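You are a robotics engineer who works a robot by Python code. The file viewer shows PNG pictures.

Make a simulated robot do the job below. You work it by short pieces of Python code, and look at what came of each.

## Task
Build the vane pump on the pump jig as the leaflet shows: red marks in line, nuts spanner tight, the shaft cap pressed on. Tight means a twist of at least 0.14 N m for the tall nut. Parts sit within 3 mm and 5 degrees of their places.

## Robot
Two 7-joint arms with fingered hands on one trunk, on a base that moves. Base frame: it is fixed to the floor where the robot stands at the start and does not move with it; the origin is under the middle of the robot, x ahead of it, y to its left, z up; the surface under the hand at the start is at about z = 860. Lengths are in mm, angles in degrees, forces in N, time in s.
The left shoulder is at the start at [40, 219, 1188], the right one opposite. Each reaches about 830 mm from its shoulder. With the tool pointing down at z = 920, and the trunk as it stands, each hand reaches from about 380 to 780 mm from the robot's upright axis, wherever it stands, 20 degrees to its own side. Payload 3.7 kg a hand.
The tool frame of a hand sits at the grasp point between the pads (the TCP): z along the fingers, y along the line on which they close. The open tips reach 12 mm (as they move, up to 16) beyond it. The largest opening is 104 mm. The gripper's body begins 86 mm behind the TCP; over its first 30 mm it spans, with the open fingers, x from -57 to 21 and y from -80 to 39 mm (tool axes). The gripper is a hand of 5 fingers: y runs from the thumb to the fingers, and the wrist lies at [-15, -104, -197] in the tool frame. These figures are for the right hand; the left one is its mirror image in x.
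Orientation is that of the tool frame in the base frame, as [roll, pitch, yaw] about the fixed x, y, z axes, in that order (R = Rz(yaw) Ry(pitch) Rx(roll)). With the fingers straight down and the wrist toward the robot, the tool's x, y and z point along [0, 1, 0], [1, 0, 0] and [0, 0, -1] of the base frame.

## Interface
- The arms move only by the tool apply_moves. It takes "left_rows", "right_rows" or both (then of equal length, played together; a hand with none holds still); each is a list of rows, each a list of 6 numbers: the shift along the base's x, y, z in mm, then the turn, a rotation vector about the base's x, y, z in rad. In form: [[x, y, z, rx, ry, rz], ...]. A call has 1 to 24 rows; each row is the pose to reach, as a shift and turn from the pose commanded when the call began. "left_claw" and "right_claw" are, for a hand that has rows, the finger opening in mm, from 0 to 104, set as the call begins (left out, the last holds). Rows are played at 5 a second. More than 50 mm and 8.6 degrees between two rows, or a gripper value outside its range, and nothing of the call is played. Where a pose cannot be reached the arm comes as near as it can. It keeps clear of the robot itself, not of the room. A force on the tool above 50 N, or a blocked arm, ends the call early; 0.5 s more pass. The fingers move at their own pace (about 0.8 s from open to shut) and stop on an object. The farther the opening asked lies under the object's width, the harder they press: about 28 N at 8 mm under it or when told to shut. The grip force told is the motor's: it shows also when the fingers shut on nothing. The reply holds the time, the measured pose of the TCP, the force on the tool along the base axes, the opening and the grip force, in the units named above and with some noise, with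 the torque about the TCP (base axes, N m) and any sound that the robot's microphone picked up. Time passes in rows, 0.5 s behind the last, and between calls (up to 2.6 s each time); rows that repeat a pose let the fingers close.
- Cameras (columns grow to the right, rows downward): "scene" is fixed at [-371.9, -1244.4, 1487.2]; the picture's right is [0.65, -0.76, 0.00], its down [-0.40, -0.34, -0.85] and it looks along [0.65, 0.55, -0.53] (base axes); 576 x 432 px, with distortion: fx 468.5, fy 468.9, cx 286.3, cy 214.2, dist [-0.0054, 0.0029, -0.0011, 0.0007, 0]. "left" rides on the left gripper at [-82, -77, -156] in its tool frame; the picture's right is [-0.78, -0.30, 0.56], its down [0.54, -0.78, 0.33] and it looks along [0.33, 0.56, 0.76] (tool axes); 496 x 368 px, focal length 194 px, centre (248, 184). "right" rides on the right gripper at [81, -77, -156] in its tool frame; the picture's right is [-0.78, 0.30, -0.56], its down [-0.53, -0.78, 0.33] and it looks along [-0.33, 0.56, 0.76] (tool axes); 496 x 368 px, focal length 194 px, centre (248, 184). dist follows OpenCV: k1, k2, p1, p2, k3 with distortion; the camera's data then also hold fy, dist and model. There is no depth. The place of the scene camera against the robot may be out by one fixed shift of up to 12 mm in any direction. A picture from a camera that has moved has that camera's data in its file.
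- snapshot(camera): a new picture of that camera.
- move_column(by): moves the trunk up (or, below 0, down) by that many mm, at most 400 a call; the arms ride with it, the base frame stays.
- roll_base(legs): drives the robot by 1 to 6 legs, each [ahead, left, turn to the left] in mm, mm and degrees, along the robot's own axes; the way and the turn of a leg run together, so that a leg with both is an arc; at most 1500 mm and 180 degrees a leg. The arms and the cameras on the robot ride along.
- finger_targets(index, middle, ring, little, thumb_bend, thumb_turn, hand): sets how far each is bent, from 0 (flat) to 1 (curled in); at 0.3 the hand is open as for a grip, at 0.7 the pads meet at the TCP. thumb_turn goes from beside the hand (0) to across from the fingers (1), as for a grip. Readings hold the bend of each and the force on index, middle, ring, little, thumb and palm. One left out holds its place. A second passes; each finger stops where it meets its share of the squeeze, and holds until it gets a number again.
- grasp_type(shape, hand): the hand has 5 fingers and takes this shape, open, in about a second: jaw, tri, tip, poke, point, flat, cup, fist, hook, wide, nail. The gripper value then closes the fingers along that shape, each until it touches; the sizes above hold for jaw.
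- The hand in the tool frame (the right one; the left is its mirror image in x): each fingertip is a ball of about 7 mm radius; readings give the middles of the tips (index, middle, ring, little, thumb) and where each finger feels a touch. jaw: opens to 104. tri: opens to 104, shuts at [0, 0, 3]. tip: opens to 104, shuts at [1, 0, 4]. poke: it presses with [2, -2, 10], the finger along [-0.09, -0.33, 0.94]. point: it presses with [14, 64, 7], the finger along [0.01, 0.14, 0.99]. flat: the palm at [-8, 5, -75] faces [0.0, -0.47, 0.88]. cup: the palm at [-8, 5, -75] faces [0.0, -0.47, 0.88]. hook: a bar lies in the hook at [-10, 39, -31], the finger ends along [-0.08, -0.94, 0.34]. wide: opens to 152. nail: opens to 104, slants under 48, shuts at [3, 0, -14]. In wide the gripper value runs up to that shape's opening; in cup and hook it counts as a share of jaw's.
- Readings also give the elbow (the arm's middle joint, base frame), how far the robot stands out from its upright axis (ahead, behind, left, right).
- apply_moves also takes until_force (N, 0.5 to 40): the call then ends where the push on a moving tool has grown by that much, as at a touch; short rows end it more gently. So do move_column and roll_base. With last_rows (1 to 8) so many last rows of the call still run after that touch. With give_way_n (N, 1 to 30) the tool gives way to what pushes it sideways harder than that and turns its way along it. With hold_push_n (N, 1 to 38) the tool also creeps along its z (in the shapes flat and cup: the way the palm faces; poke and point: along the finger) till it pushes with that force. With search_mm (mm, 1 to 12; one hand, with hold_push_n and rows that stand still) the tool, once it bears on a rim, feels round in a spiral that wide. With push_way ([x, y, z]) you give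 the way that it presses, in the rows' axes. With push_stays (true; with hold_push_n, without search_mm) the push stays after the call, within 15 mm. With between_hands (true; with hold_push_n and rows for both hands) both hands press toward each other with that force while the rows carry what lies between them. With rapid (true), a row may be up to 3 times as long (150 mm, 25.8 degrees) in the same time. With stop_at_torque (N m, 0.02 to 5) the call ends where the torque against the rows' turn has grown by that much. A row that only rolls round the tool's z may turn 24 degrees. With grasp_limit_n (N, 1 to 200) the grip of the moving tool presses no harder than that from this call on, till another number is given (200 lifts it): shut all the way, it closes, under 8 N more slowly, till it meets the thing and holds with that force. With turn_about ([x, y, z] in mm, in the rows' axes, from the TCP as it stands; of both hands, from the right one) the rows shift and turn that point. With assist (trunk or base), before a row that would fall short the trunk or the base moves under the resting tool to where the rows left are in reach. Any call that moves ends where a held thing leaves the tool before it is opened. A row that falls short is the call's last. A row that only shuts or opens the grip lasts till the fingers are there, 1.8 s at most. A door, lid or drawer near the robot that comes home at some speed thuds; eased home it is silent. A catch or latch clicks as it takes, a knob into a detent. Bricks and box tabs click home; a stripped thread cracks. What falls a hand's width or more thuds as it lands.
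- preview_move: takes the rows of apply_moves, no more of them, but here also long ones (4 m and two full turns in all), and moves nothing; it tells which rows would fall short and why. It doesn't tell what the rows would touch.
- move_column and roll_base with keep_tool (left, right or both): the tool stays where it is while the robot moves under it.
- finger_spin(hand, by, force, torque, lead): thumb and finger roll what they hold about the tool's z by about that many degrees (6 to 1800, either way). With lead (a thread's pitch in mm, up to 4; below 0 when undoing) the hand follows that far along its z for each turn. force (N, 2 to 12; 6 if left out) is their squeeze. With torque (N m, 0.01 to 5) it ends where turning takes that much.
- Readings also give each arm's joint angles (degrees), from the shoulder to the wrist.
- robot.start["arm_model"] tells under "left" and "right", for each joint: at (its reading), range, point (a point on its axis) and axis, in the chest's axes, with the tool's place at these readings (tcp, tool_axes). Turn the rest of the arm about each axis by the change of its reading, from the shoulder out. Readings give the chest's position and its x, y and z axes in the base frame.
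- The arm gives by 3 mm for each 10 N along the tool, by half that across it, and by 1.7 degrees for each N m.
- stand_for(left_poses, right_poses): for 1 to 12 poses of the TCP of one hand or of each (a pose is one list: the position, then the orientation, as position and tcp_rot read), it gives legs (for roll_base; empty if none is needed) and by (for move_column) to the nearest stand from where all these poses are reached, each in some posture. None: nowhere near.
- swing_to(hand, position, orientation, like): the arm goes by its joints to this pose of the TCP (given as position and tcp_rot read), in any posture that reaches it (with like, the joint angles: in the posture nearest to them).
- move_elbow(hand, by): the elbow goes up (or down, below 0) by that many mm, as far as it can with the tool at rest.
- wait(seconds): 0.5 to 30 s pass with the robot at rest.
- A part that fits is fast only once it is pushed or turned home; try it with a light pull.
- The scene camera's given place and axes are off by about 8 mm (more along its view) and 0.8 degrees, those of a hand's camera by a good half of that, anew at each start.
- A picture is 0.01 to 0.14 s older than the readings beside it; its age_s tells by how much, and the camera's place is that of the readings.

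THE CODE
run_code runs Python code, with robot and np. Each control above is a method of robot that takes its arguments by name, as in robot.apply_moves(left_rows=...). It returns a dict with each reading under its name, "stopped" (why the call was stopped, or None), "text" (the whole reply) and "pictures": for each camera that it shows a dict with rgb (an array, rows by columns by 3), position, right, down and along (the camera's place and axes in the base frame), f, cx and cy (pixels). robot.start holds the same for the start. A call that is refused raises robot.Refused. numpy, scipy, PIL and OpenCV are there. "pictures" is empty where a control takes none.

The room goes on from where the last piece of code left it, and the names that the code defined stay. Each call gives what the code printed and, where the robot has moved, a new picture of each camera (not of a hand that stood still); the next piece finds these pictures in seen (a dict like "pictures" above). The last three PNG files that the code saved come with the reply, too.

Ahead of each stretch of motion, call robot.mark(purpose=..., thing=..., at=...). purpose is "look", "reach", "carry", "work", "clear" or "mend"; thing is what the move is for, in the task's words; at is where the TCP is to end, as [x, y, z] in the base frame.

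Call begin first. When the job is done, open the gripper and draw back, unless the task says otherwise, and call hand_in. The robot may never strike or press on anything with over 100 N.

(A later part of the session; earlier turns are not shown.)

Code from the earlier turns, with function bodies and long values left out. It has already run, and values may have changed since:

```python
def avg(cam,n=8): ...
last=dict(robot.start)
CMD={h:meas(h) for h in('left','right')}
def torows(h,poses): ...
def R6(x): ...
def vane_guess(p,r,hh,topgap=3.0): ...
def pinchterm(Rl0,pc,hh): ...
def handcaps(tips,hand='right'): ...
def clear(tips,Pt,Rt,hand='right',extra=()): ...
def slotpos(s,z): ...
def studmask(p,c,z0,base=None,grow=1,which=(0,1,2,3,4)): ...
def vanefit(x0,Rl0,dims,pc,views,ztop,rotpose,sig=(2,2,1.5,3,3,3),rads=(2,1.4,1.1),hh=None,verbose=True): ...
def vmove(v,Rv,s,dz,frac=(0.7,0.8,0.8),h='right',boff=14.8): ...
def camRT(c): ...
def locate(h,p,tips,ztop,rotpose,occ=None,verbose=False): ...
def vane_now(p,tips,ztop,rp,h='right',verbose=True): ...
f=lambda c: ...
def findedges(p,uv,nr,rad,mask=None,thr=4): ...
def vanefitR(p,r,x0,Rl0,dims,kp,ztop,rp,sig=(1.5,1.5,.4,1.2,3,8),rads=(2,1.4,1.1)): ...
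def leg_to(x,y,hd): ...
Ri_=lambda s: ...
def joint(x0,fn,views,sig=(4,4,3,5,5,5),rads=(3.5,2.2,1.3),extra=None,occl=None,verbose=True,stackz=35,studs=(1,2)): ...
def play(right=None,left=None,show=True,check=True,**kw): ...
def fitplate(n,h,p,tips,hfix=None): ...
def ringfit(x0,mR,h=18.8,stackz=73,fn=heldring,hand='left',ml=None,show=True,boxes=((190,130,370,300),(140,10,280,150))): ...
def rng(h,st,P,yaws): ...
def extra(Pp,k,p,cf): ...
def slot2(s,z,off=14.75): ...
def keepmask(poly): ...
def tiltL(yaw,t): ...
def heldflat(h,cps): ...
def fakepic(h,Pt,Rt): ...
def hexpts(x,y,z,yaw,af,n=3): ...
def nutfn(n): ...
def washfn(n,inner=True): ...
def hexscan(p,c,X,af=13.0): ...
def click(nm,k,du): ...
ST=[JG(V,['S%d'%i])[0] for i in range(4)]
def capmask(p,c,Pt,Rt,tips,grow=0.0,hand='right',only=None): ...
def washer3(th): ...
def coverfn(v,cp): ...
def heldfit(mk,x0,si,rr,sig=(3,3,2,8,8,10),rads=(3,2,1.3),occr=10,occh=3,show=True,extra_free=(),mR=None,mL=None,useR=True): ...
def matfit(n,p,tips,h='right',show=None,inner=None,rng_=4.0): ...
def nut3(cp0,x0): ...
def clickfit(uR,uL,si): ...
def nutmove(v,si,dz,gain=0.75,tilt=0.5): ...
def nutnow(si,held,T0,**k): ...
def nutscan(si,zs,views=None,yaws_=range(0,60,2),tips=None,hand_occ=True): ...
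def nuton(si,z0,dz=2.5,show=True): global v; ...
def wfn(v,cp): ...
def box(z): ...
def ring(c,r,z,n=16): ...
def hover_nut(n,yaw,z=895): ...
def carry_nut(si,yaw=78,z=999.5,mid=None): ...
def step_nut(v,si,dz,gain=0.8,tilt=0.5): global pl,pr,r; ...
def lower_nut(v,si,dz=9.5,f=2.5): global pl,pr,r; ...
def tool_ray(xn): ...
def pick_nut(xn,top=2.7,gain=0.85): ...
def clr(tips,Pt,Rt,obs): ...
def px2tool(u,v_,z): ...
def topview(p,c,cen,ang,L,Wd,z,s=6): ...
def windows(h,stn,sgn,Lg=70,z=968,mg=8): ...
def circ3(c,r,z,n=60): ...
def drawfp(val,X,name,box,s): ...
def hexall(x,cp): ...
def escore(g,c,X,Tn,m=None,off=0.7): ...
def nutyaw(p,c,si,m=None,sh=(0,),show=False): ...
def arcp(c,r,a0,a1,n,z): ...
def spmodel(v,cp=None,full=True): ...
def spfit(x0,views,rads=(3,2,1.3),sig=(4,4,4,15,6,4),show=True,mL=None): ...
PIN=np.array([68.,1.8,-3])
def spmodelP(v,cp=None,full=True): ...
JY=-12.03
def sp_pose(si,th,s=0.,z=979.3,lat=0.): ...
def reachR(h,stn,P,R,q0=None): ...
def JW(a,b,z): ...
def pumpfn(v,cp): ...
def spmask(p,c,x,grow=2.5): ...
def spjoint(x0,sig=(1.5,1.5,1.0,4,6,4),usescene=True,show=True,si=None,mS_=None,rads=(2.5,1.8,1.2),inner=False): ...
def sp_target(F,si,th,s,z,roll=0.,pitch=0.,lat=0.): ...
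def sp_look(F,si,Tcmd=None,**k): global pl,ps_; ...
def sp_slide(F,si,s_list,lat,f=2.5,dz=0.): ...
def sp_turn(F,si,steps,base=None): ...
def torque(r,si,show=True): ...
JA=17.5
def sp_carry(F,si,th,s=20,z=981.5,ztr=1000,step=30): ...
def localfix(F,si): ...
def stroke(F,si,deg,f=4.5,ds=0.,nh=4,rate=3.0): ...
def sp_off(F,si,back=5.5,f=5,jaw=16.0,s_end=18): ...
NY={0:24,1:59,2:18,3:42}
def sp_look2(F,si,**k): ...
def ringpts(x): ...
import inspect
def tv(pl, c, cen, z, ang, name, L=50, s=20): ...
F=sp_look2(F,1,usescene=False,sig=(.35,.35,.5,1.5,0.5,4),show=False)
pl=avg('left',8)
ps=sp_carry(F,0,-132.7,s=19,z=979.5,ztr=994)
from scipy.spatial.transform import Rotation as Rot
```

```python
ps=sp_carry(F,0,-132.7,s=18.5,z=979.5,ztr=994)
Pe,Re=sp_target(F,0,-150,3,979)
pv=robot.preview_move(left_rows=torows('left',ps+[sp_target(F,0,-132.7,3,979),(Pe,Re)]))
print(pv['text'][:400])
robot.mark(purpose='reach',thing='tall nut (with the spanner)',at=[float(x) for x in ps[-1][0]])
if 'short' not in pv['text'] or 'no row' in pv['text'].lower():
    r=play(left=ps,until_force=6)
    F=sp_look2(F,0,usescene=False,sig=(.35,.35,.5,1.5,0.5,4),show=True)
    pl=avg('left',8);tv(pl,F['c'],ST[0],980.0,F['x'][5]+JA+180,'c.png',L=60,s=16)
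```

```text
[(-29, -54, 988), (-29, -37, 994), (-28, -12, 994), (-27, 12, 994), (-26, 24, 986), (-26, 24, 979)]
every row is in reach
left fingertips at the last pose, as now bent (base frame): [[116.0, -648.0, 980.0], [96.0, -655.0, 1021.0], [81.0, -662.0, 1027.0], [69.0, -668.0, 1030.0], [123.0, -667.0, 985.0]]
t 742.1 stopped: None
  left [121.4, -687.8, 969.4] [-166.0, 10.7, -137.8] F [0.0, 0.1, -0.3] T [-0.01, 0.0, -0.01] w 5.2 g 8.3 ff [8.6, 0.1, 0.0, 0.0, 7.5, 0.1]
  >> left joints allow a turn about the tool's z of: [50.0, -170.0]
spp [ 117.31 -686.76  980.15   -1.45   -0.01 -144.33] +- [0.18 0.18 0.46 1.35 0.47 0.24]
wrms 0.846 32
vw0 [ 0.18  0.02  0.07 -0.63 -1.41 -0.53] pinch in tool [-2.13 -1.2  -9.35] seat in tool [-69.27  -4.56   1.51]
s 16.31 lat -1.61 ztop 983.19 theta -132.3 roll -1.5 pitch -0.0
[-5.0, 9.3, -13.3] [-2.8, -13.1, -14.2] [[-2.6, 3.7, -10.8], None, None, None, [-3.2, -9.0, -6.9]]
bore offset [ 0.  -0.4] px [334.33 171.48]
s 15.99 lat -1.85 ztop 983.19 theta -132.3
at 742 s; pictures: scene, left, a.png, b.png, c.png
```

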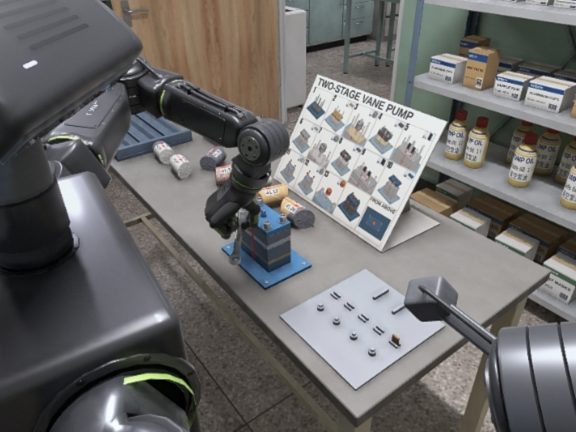

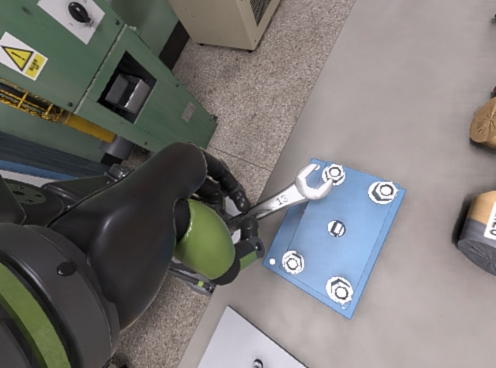

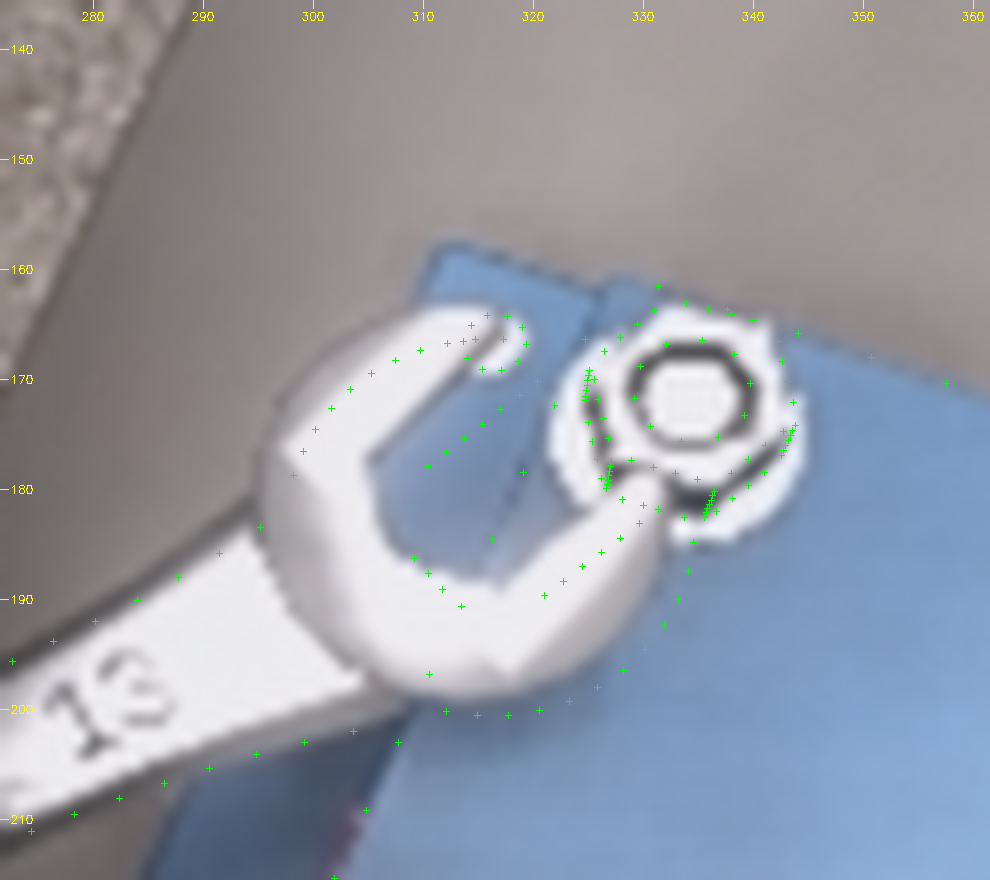

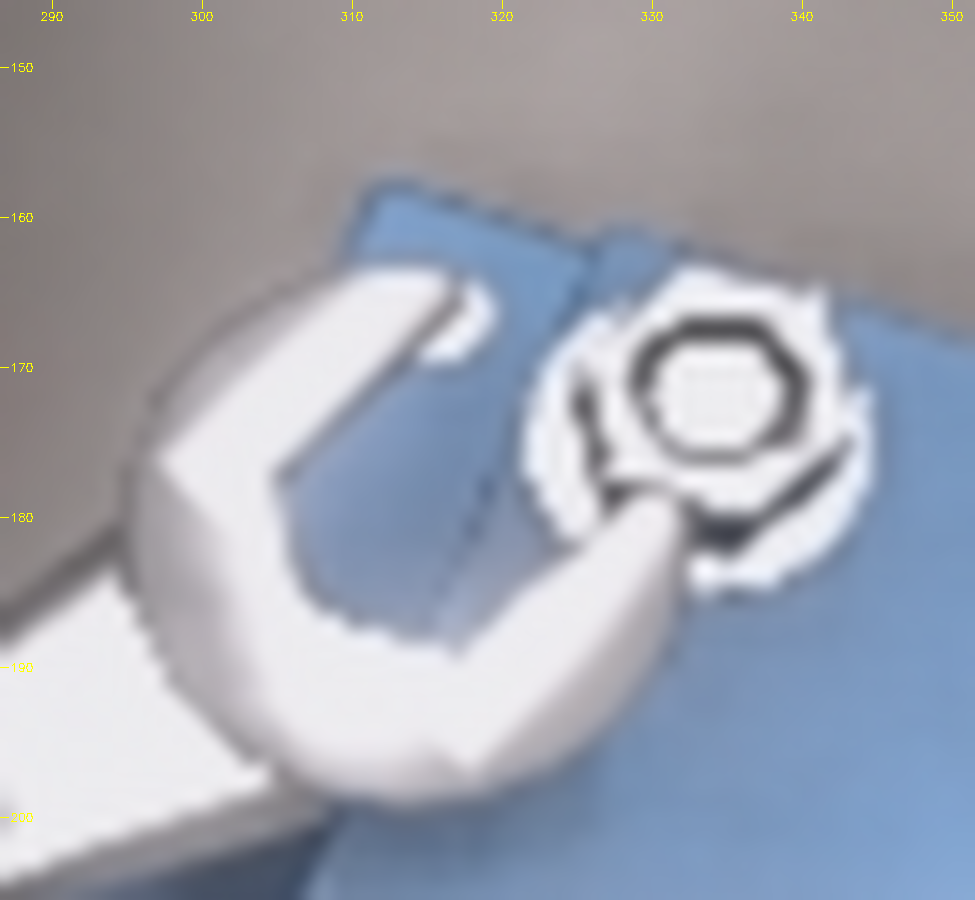

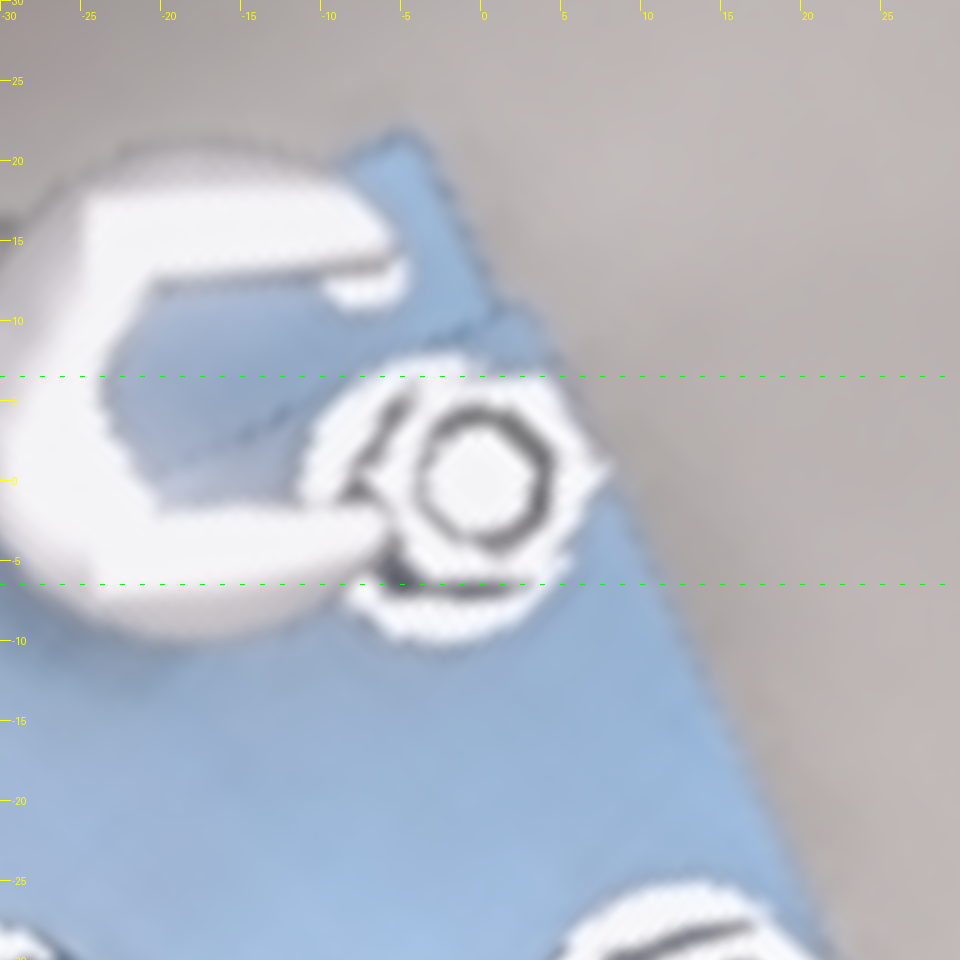

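```python
import types
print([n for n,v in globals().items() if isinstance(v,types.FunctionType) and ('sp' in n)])
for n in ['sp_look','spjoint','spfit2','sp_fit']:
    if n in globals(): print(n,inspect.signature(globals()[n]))
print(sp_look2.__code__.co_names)
F0=dict(F);F0['x']=F['x'].copy()
F0['x'][5]+=3.5
F0['seat']=F0['x'][:3]-R6(F0['x'])@PIN
F1=sp_look2(F0,0,usescene=True,show=True)
```

```text
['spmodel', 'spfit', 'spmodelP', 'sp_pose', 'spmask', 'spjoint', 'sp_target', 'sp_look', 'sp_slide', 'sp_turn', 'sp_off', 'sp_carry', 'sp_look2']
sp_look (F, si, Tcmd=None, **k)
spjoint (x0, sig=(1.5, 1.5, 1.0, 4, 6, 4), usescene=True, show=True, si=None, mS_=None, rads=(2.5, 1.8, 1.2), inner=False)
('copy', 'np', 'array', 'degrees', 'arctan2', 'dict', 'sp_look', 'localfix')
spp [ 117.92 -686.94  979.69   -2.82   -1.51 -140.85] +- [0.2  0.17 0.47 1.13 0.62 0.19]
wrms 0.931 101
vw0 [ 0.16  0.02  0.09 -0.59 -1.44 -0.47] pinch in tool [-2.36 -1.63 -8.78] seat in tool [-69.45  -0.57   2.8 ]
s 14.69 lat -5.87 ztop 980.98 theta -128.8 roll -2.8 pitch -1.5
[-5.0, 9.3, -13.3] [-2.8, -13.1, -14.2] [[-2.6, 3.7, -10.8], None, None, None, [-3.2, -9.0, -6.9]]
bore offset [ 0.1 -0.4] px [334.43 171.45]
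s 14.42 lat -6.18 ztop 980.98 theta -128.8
at 742 s; pictures: a.png, b.png, c.png
```

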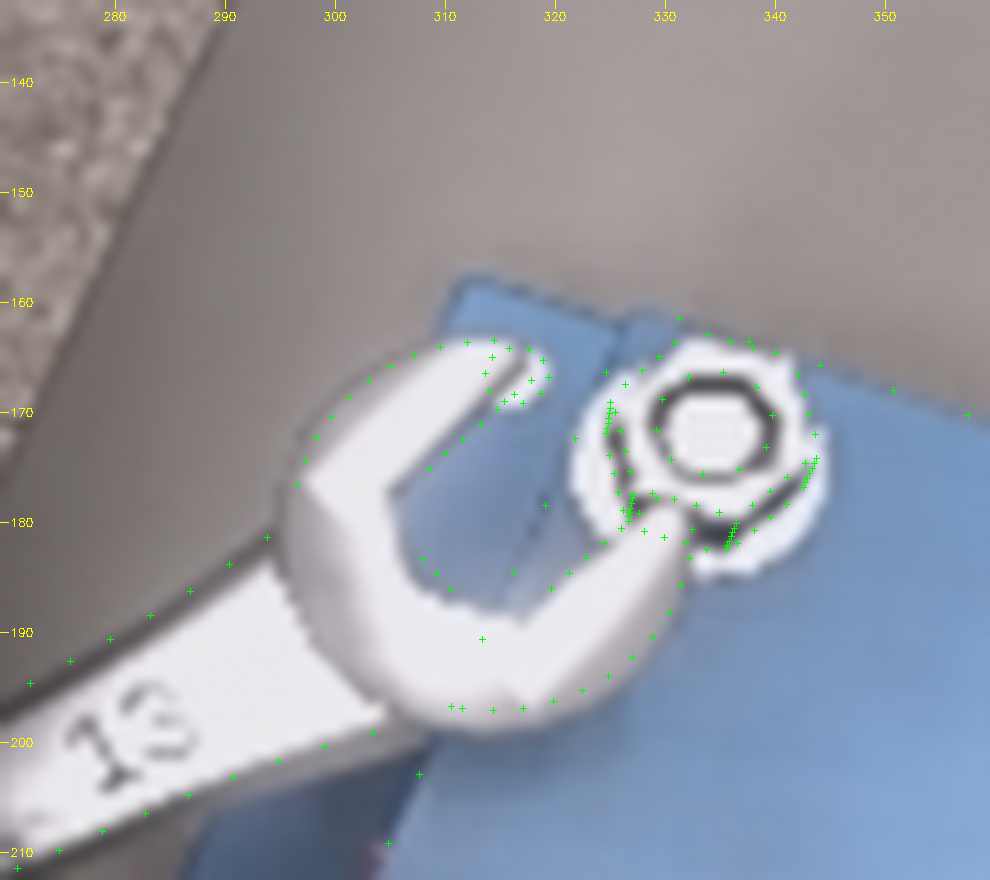

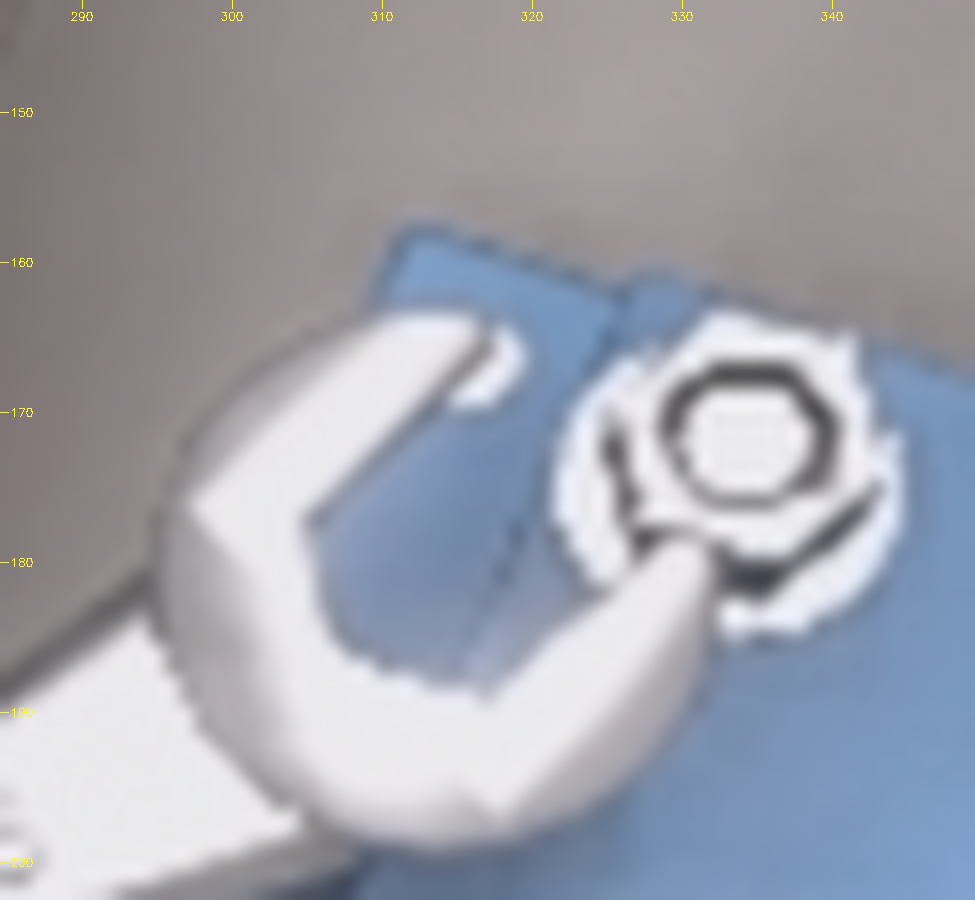

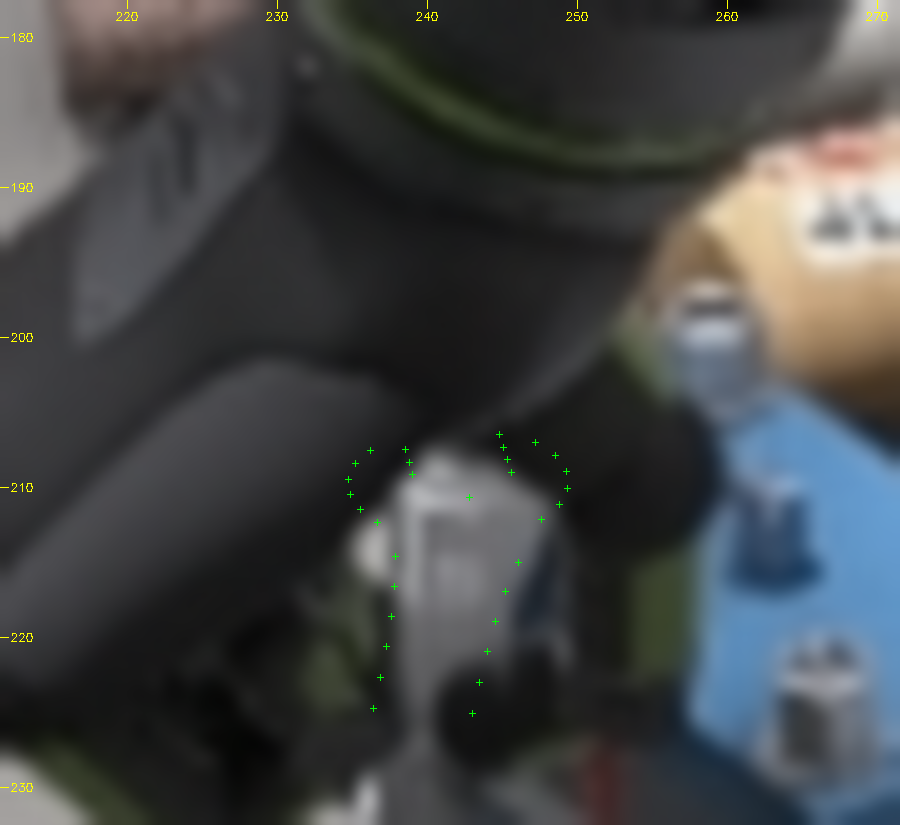

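```python
F=F1
ps=[sp_target(F,0,th,s,z,roll=F['x'][3],pitch=F['x'][4],lat=l) for th,s,l,z in [(-129.5,16,-5.5,980.8),(-130.8,16.8,-3,980),(-132,16.5,-0.6,979.3),(-132,16,-0.4,979.3)]]
print([np.round(p[0]-CMD['left'][0],1) for p in ps])
robot.mark(purpose='reach',thing='tall nut (with the spanner)',at=[float(x) for x in ps[-1][0]])
r=play(left=ps,check=False,until_force=4)
F=sp_look2(F,0,usescene=True,sig=(.5,.5,.5,2,1,4),show=True)
pl=avg('left',8);tv(pl,F['c'],ST[0],980.0,F['x'][5]+JA+180,'b.png',L=60,s=16)
```

```text
[array([-1. , -0.9, -0.2]), array([-0.6, -1.5, -1. ]), array([ 0.4, -1.3, -1.7]), array([ 0.8, -1. , -1.7])]
t 743.3 stopped: None
  left [120.6, -690.0, 967.9] [-166.2, 10.3, -141.0] F [0.4, 1.1, -0.7] T [0.02, 0.01, 0.01] w 5.2 g 8.1 ff [7.8, 0.0, 0.1, 0.1, 7.2, 0.0]
  >> left joints allow a turn about the tool's z of: [50.0, -170.0]
spp [ 117.56 -688.76  976.72   -5.23   -2.01 -145.68] +- [0.18 0.17 0.44 1.46 0.55 0.18]
wrms 0.821 94
vw0 [ 0.32  0.14 -0.   -1.49  0.34  0.59] pinch in tool [-1.28 -1.26 -9.14] seat in tool [-68.25  -2.18   3.14]
s 18.15 lat 1.86 ztop 977.49 theta -133.6 roll -5.2 pitch -2.0
[-5.0, 9.3, -13.3] [-2.8, -13.1, -14.2] [[-2.6, 4.3, -12.6], None, None, None, [-2.5, -9.3, -7.0]]
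bore offset [ 0.1 -0.3] px [330.87 163.8 ]
s 17.98 lat 1.59 ztop 977.49 theta -133.6
at 743 s; pictures: scene, left, a.png, c.png, b.png
```

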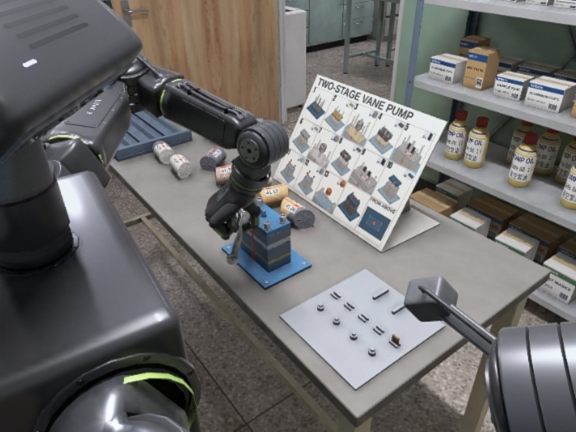

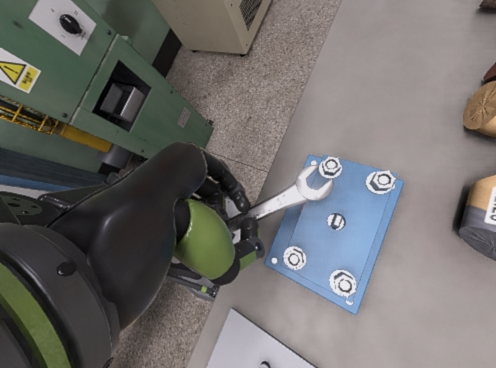

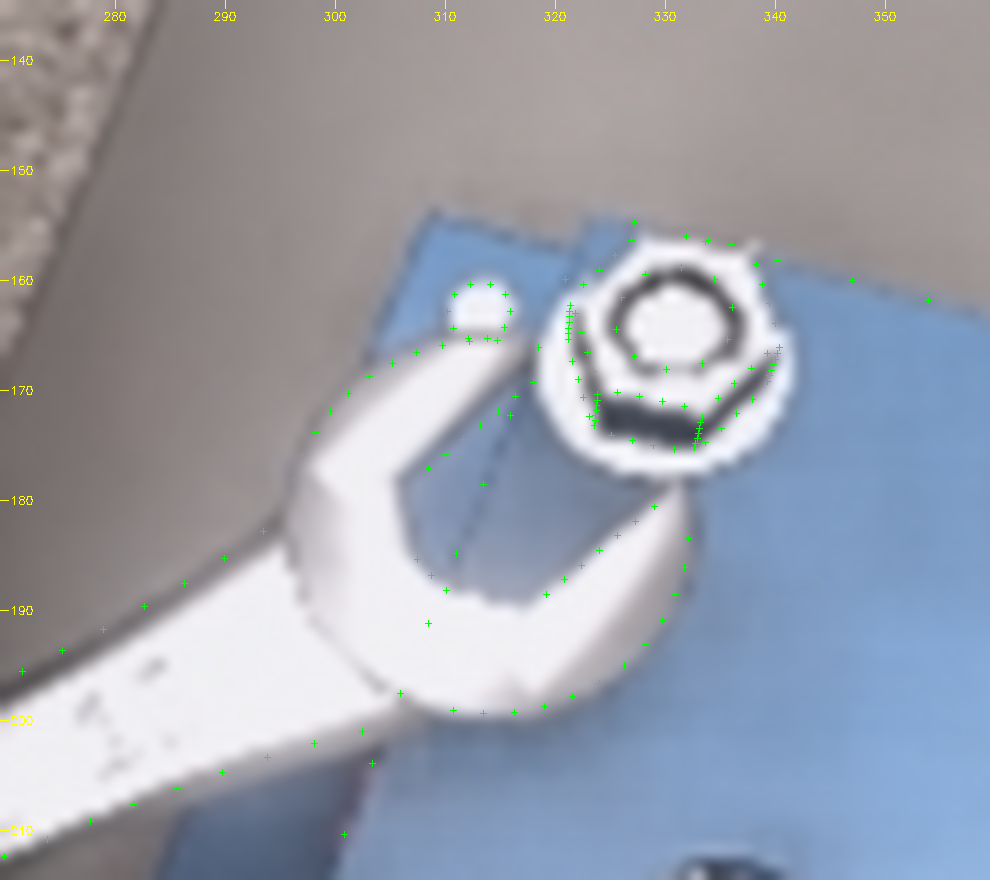

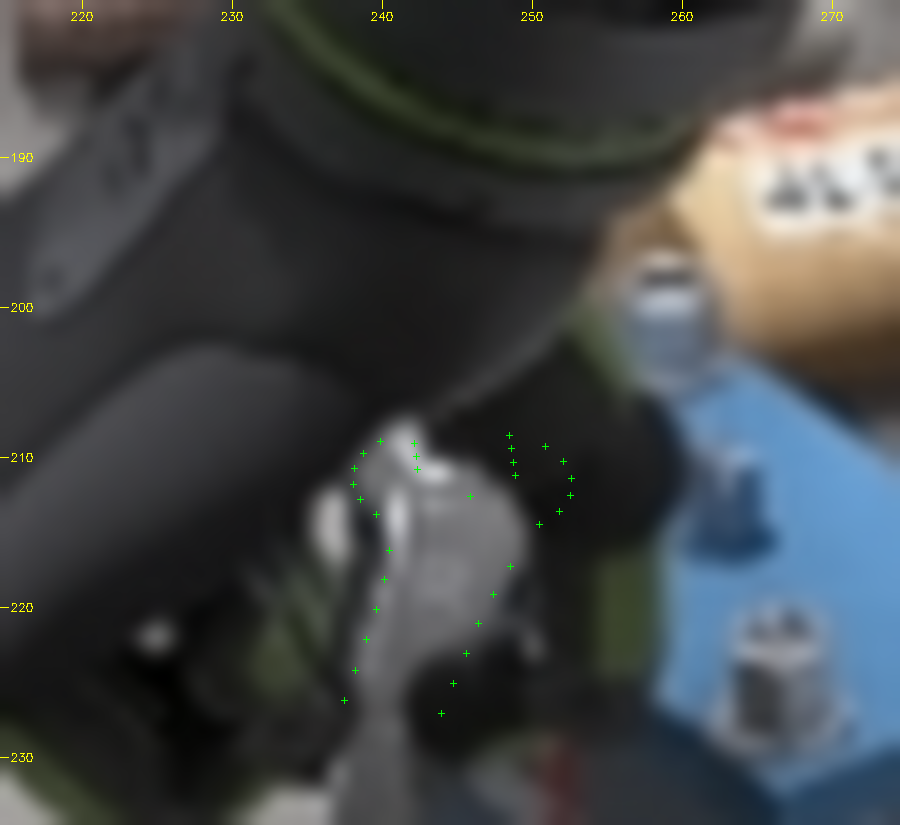

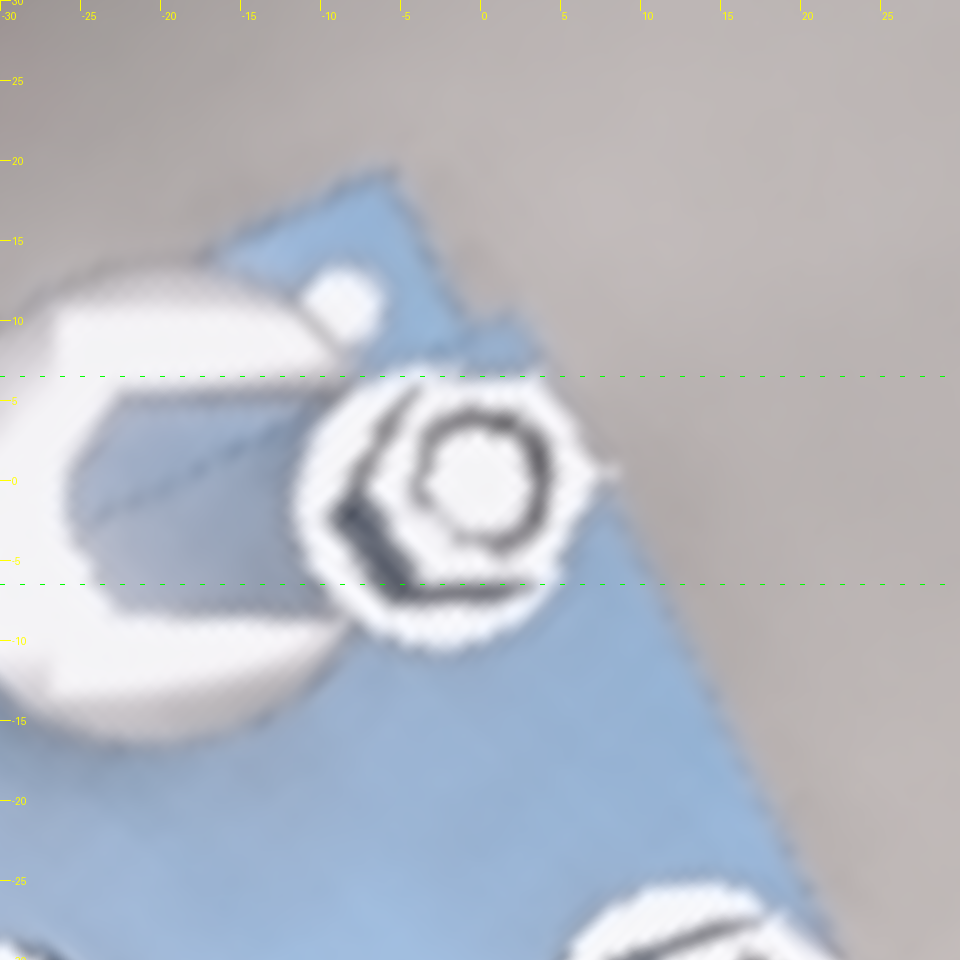

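```python
ro,pi_=F['x'][3],F['x'][4]
seq=[(-132.3,17,0.8,978,0.5),(-131,15.5,0.1,978.5,1),(-131,13.5,0.1,978.5,1),(-131,11,0,978.5,1),(-131,8,0,978.5,1),(-131,5,0,978.5,1),(-131,3,0,978.5,1),(-131,2.5,0,978.5,1)]
ps=[sp_target(F,0,th,s,z,roll=ro+k*2,pitch=pi_+k*1,lat=l) for th,s,l,z,k in seq]
print([np.round(p[0]-CMD['left'][0],1) for p in ps])
robot.mark(purpose='reach',thing='tall nut (with the spanner)',at=[float(x) for x in ps[-1][0]])
r=play(left=ps,check=False,until_force=4)
F=sp_look2(F,0,usescene=True,sig=(.5,.5,.5,2,1,4),show=True)
pl=avg('left',8);tv(pl,F['c'],ST[0],980.0,F['x'][5]+JA+180,'b.png',L=60,s=16)
```

```text
[array([ 1.4, -0.3, -0. ]), array([ 3.2, -0.2, -0.1]), array([ 4.4,  1.4, -0.1]), array([ 5.7,  3.5, -0.1]), array([ 7.5,  6. , -0.1]), array([ 9.2,  8.4, -0.1]), array([10.4, 10. , -0.1]), array([10.7, 10.4, -0.1])]
t 745.7 stopped: None
  left [132.0, -679.6, 966.8] [-163.9, 11.3, -138.2] F [-0.7, -1.3, -0.9] T [0.01, 0.0, 0.03] w 5.2 g 7.3 ff [9.1, 0.1, 0.0, 0.0, 7.8, 0.0]
  >> left joints allow a turn about the tool's z of: [50.0, -180.0]
spp [ 129.81 -677.37  975.24    4.16   -1.24 -143.05] +- [0.19 0.17 0.44 1.2  0.54 0.2 ]
wrms 0.926 103
vw0 [ 0.21  0.12  0.02 -0.91 -0.68  0.44] pinch in tool [-2.9  -1.04 -9.16] seat in tool [-69.79  -1.19   3.54]
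s 0.81 lat 1.07 ztop 976.63 theta -131.0 roll 4.2 pitch -1.2
[-2.5, 8.6, -14.6] [-1.6, -12.0, -14.9] [[-2.5, 5.0, -11.4], None, None, None, [0.3, -7.9, -6.9]]
bore offset [ 0.1 -0.6] px [316.78 177.2 ]
s 0.38 lat 0.64 ztop 976.63 theta -131.0
at 746 s; pictures: scene, left, a.png, c.png, b.png
```

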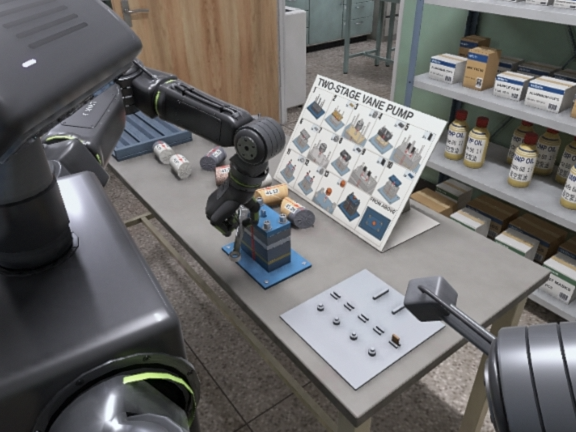

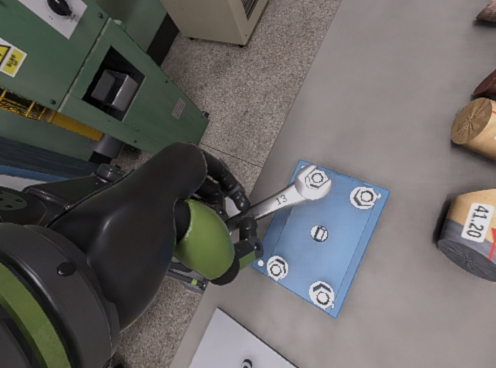

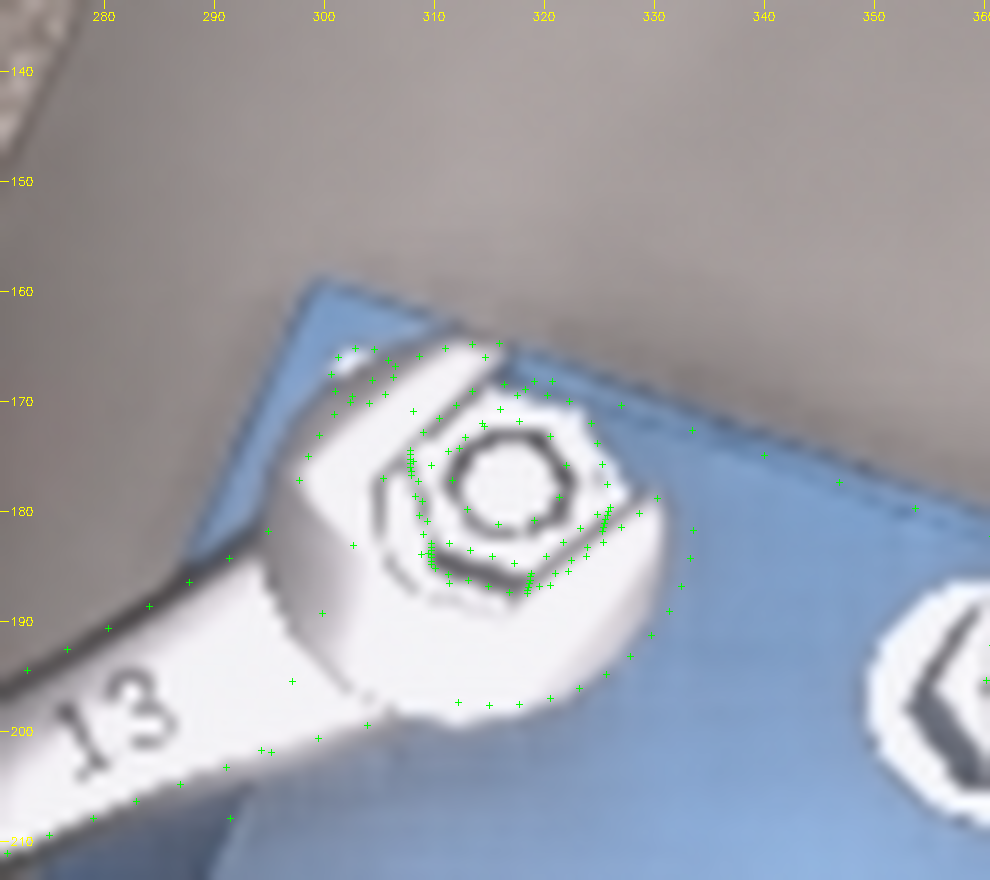

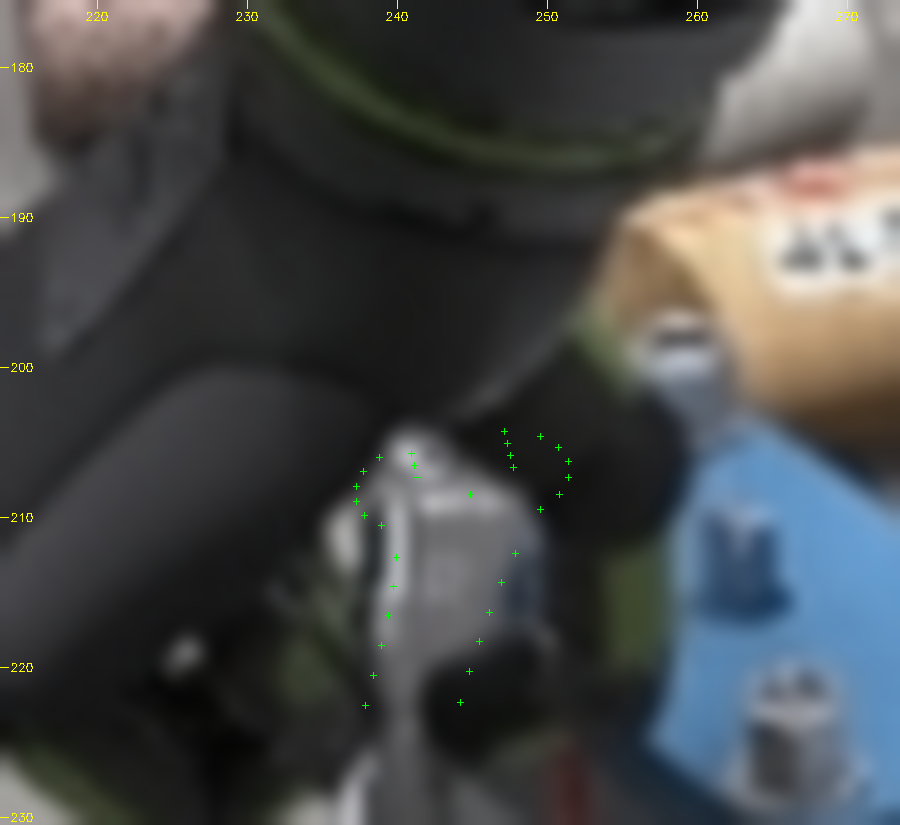

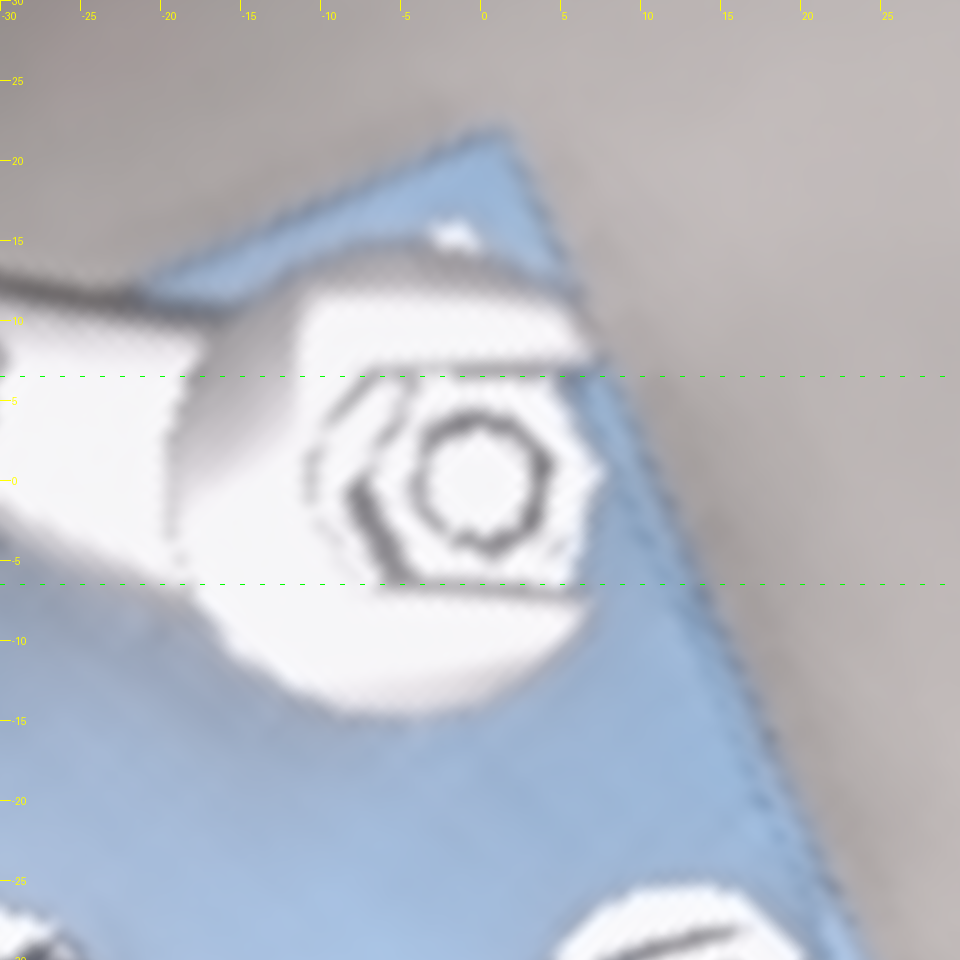

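```python
ps=sp_turn(F,0,[(-17,0.5,0)])
robot.mark(purpose='work',thing='tall nut (with the spanner)',at=[float(x) for x in ps[-1][0]])
r=stroke(F,0,17,f=6.5,ds=0.5,nh=6)
F=sp_look2(F,0,usescene=False,sig=(.5,.5,.5,2,1,4),show=False)
pl=avg('left',8);tv(pl,F['c'],ST[0],980.0,JY,'b.png',L=50,s=16)
```

```text
t 748.3 stopped: None
  left [122.8, -663.5, 966.5] [-164.0, 11.5, -154.9] F [0.4, -1.1, -1.2] T [-0.01, -0.01, 0.02] w 5.3 g 8.1 ff [7.8, 0.1, 0.1, 0.0, 8.5, 0.1]
  >> left joints allow a turn about the tool's z of: [20.0, -200.0]
F [ 1.33 -1.59 -1.06] radial -0.48 tang 2.02  M from force 0.135  Tz 0.020  sum 0.155 fingers 7.8 8.5
spp [ 117.92 -661.69  974.76    4.43   -2.76 -158.67] +- [0.22 0.17 0.47 1.43 0.76 0.22]
wrms 0.742 54
vw0 [ 0.21  0.16 -0.2  -1.45 -0.27 -0.43] pinch in tool [-1.1  -1.44 -9.11] seat in tool [-67.63  -0.18   5.32]
s 2.52 lat -0.04 ztop 974.34 theta -146.6 roll 4.4 pitch -2.8
[-2.6, 9.1, -13.3] [-3.1, -12.9, -15.8] [[-2.5, 4.0, -11.0], None, None, None, [0.3, -8.8, -7.3]]
bore offset [-0.4 -0.3] px [316.65 176.95]
s 2.02 lat -0.02 ztop 974.34 theta -146.6
at 748 s; pictures: scene, left, b.png
```

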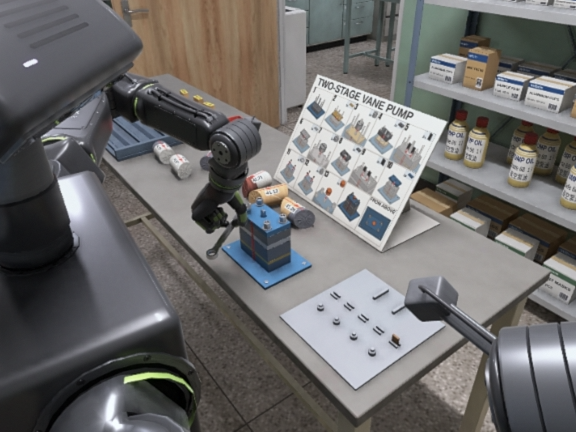

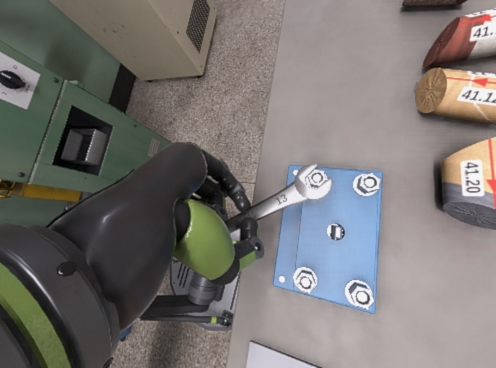

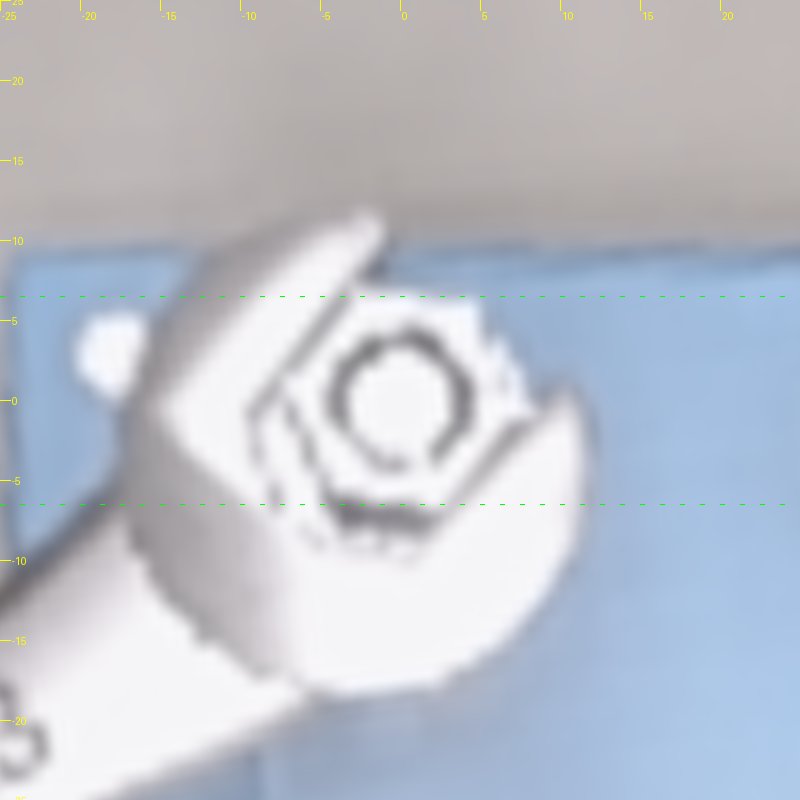

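```python
ps=sp_turn(F,0,[(-7,0,0),(-14,0,0),(-20,0,0)])
pv=robot.preview_move(left_rows=torows('left',ps));print(pv['text'][:300])
if 'every row is in reach' in pv['text']:
    robot.mark(purpose='work',thing='tall nut (with the spanner)',at=[float(x) for x in ps[1][0]])
    r=stroke(F,0,14,f=6.5,ds=-0.3,nh=6)
    F=sp_look2(F,0,usescene=False,sig=(.5,.5,.5,2,1,4),show=False)
    pl=avg('left',8);tv(pl,F['c'],ST[0],980.0,JY,'b.png',L=50,s=16)
```

```text
left hand would fall short: row 3 (row 3: joint 7 at its end (1 is at the shoulder); short by 8.0 mm and 9.0 degrees; another posture of the arm reaches the last pose; with assist the robot looks for a place from which the rows are in reach)
left fingertips at the last pose, as now bent (base frame)
at 748 s; pictures: scene
```

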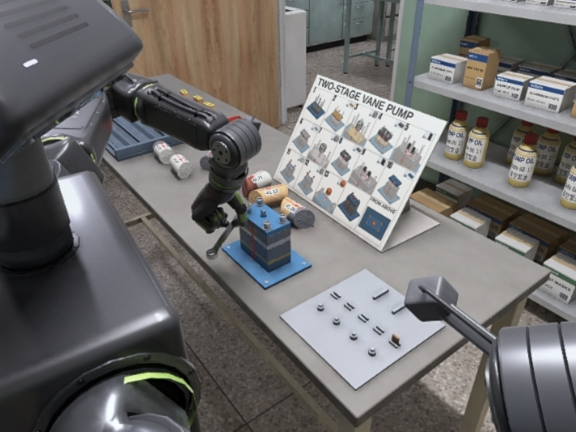

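```python
ps=sp_turn(F,0,[(-k,0,0) for k in range(2,21,2)])
pv=robot.preview_move(left_rows=torows('left',ps));print(pv['text'][:900])
print({k:v for k,v in last.items() if 'joint' in str(k)} if isinstance(last,dict) else None)
print([ (j['range'],) for j in robot.start['arm_model']['left']['joints']] if 'joints' in robot.start['arm_model']['left'] else robot.start['arm_model']['left'].keys())
print([l for l in r['text'].split('\n') if 'joint' in l])
```

```text
left hand would fall short: row 8, 9, 10 (row 8: joint 3, 7 at its end (1 is at the shoulder); short by 5.0 mm and 4.0 degrees; another posture of the arm reaches the last pose; with assist the robot looks for a place from which the rows are in reach)
left fingertips at the last pose, as now bent (base frame): [[115.0, -627.0, 977.0], [94.0, -627.0, 1020.0], [77.0, -628.0, 1025.0], [64.0, -630.0, 1028.0], [115.0, -648.0, 985.0]]
{'left_joint angles': [114.0, 63.7, -114.7, 132.3, 92.0, -104.3, -159.8], 'right_joint angles': [113.4, 93.4, -77.9, 139.1, 89.7, -88.1, 44.8], "left joints allow a turn about the tool's z of": [20.0, -200.0]}
dict_keys(['at', 'range', 'point', 'axis', 'slides', 'tcp', 'tool_axes'])
['left_joint angles: [114.0, 63.7, -114.7, 132.3, 92.0, -104.3, -159.8]', 'right_joint angles: [113.4, 93.4, -77.9, 139.1, 89.7, -88.1, 44.8]', "left joints allow a turn about the tool's z of: [20.0, -200.0]"]
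at 748 s; pictures: scene
```

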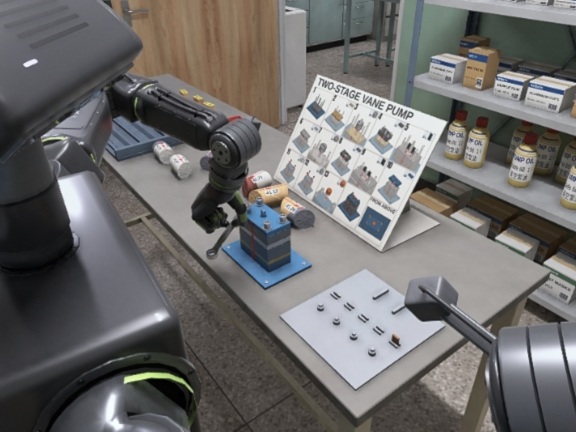

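```python
ps=sp_turn(F,0,[(-11,0,0)])
robot.mark(purpose='work',thing='tall nut (with the spanner)',at=[float(x) for x in ps[0][0]])
r=stroke(F,0,11,f=6.5,ds=-0.3,nh=7,rate=2.5)
F=sp_look2(F,0,usescene=False,sig=(.5,.5,.5,2,1,4),show=False)
pl=avg('left',8);tv(pl,F['c'],ST[0],980.0,JY,'b.png',L=50,s=16)
print(r['text'])
```

```text
t 750.9 stopped: None
  left [116.8, -651.0, 966.4] [-164.0, 11.2, -166.0] F [1.3, -3.8, -2.0] T [0.05, 0.02, 0.05] w 5.2 g 7.9 ff [7.4, 0.1, 0.0, 0.1, 8.4, 0.0]
  >> left joints allow a turn about the tool's z of: [0.0, -210.0]
F [ 1.14 -2.71 -1.05] radial -0.41 tang 2.91  M from force 0.198  Tz 0.050  sum 0.248 fingers 7.4 8.4
spp [ 114.85 -649.28  975.28    8.7    -5.31 -168.78] +- [0.23 0.18 0.48 1.21 0.76 0.23]
wrms 0.801 59
vw0 [ 0.27  0.09 -0.07 -1.49  0.57  0.03] pinch in tool [-1.47 -1.59 -8.79] seat in tool [-67.4    1.61   7.9 ]
s 1.60 lat -0.06 ztop 971.69 theta -156.7 roll 8.7 pitch -5.3
[-2.6, 9.1, -13.3] [-3.1, -12.9, -15.8] [[-1.5, 4.5, -11.0], None, None, None, [1.5, -8.3, -7.5]]
bore offset [ 0.  -0.2] px [316.03 176.41]
s 1.50 lat -0.23 ztop 971.69 theta -156.7
clock: 750.9
left_position: [116.8, -651.0, 966.4]
left_tcp_rot: [-164.0, 11.2, -166.0]
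left_ft_force: [1.3, -3.8, -2.0]
left_mean force: [1.14, -2.71, -1.05]
left_wrist_torque: [0.05, 0.02, 0.05]
left_width: 5.2
left_finger_force: 7.9
left_shape: nail
left_bend: [0.75, 1.0, 1.0, 1.0, 0.5, 1.0]
left_finger forces: [7.4, 0.1, 0.0, 0.1, 8.4, 0.0]
left_fingertips: [[-2.6, 9.1, -13.3], [9.3, -2.2, -58.1], [24.3, -4.9, -66.2], [37.2, -6.0, -71.5], [-3.1, -12.9, -15.8]]
left_touch: [[-1.5, 4.5, -11.0], -, -, -, [1.5, -8.3, -7.5]]
left_joint angles: [115.6, 68.9, -116.3, 136.3, 86.2, -104.1, -172.1]
left_elbow: [13.1, -422.8, 1216.5]
right_position: [-79.0, -1268.3, 1097.7]
right_tcp_rot: [180.0, 0.3, 73.6]
right_ft_force: [0.0, -0.3, -0.1]
right_mean force: [0.07, 0.13, 0.09]
right_wrist_torque: [-0.03, 0.0, 0.04]
right_width: 16.2
right_finger_force: 0.0
right_shape: tip
right_bend: [0.63, 0.93, 0.95, 0.96, 0.63, 1.0]
right_finger forces: [0.1, 0.1, 0.0, 0.0, 0.0, 0.0]
right_fingertips: [[1.1, 15.2, 4.1], [-9.3, -3.9, -47.0], [-25.1, -7.4, -56.0], [-35.6, -7.8, -62.4], [-0.3, -15.9, 3.1]]
right_joint angles: [113.1, 93.7, -78.2, 139.4, 89.3, -87.6, 44.8]
right_elbow: [-416.4, -1384.3, 1171.8]
left joints allow a turn about the tool's z of: [0.0, -210.0]
trunk travel left (down, up): [-404.0, 68.0]
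robot x, y, heading: [-291.2, -859.0, -17.3]
stands out: [366.0, 340.0, 576.0, 605.0]
chest position: [-291.8, -862.4, 1167.9]
chest axes: [[0.9551, -0.2962, -0.0009], [0.2962, 0.9551, 0.0006], [0.0007, -0.0008, 1.0]]
at 751 s; pictures: scene, left, b.png
```

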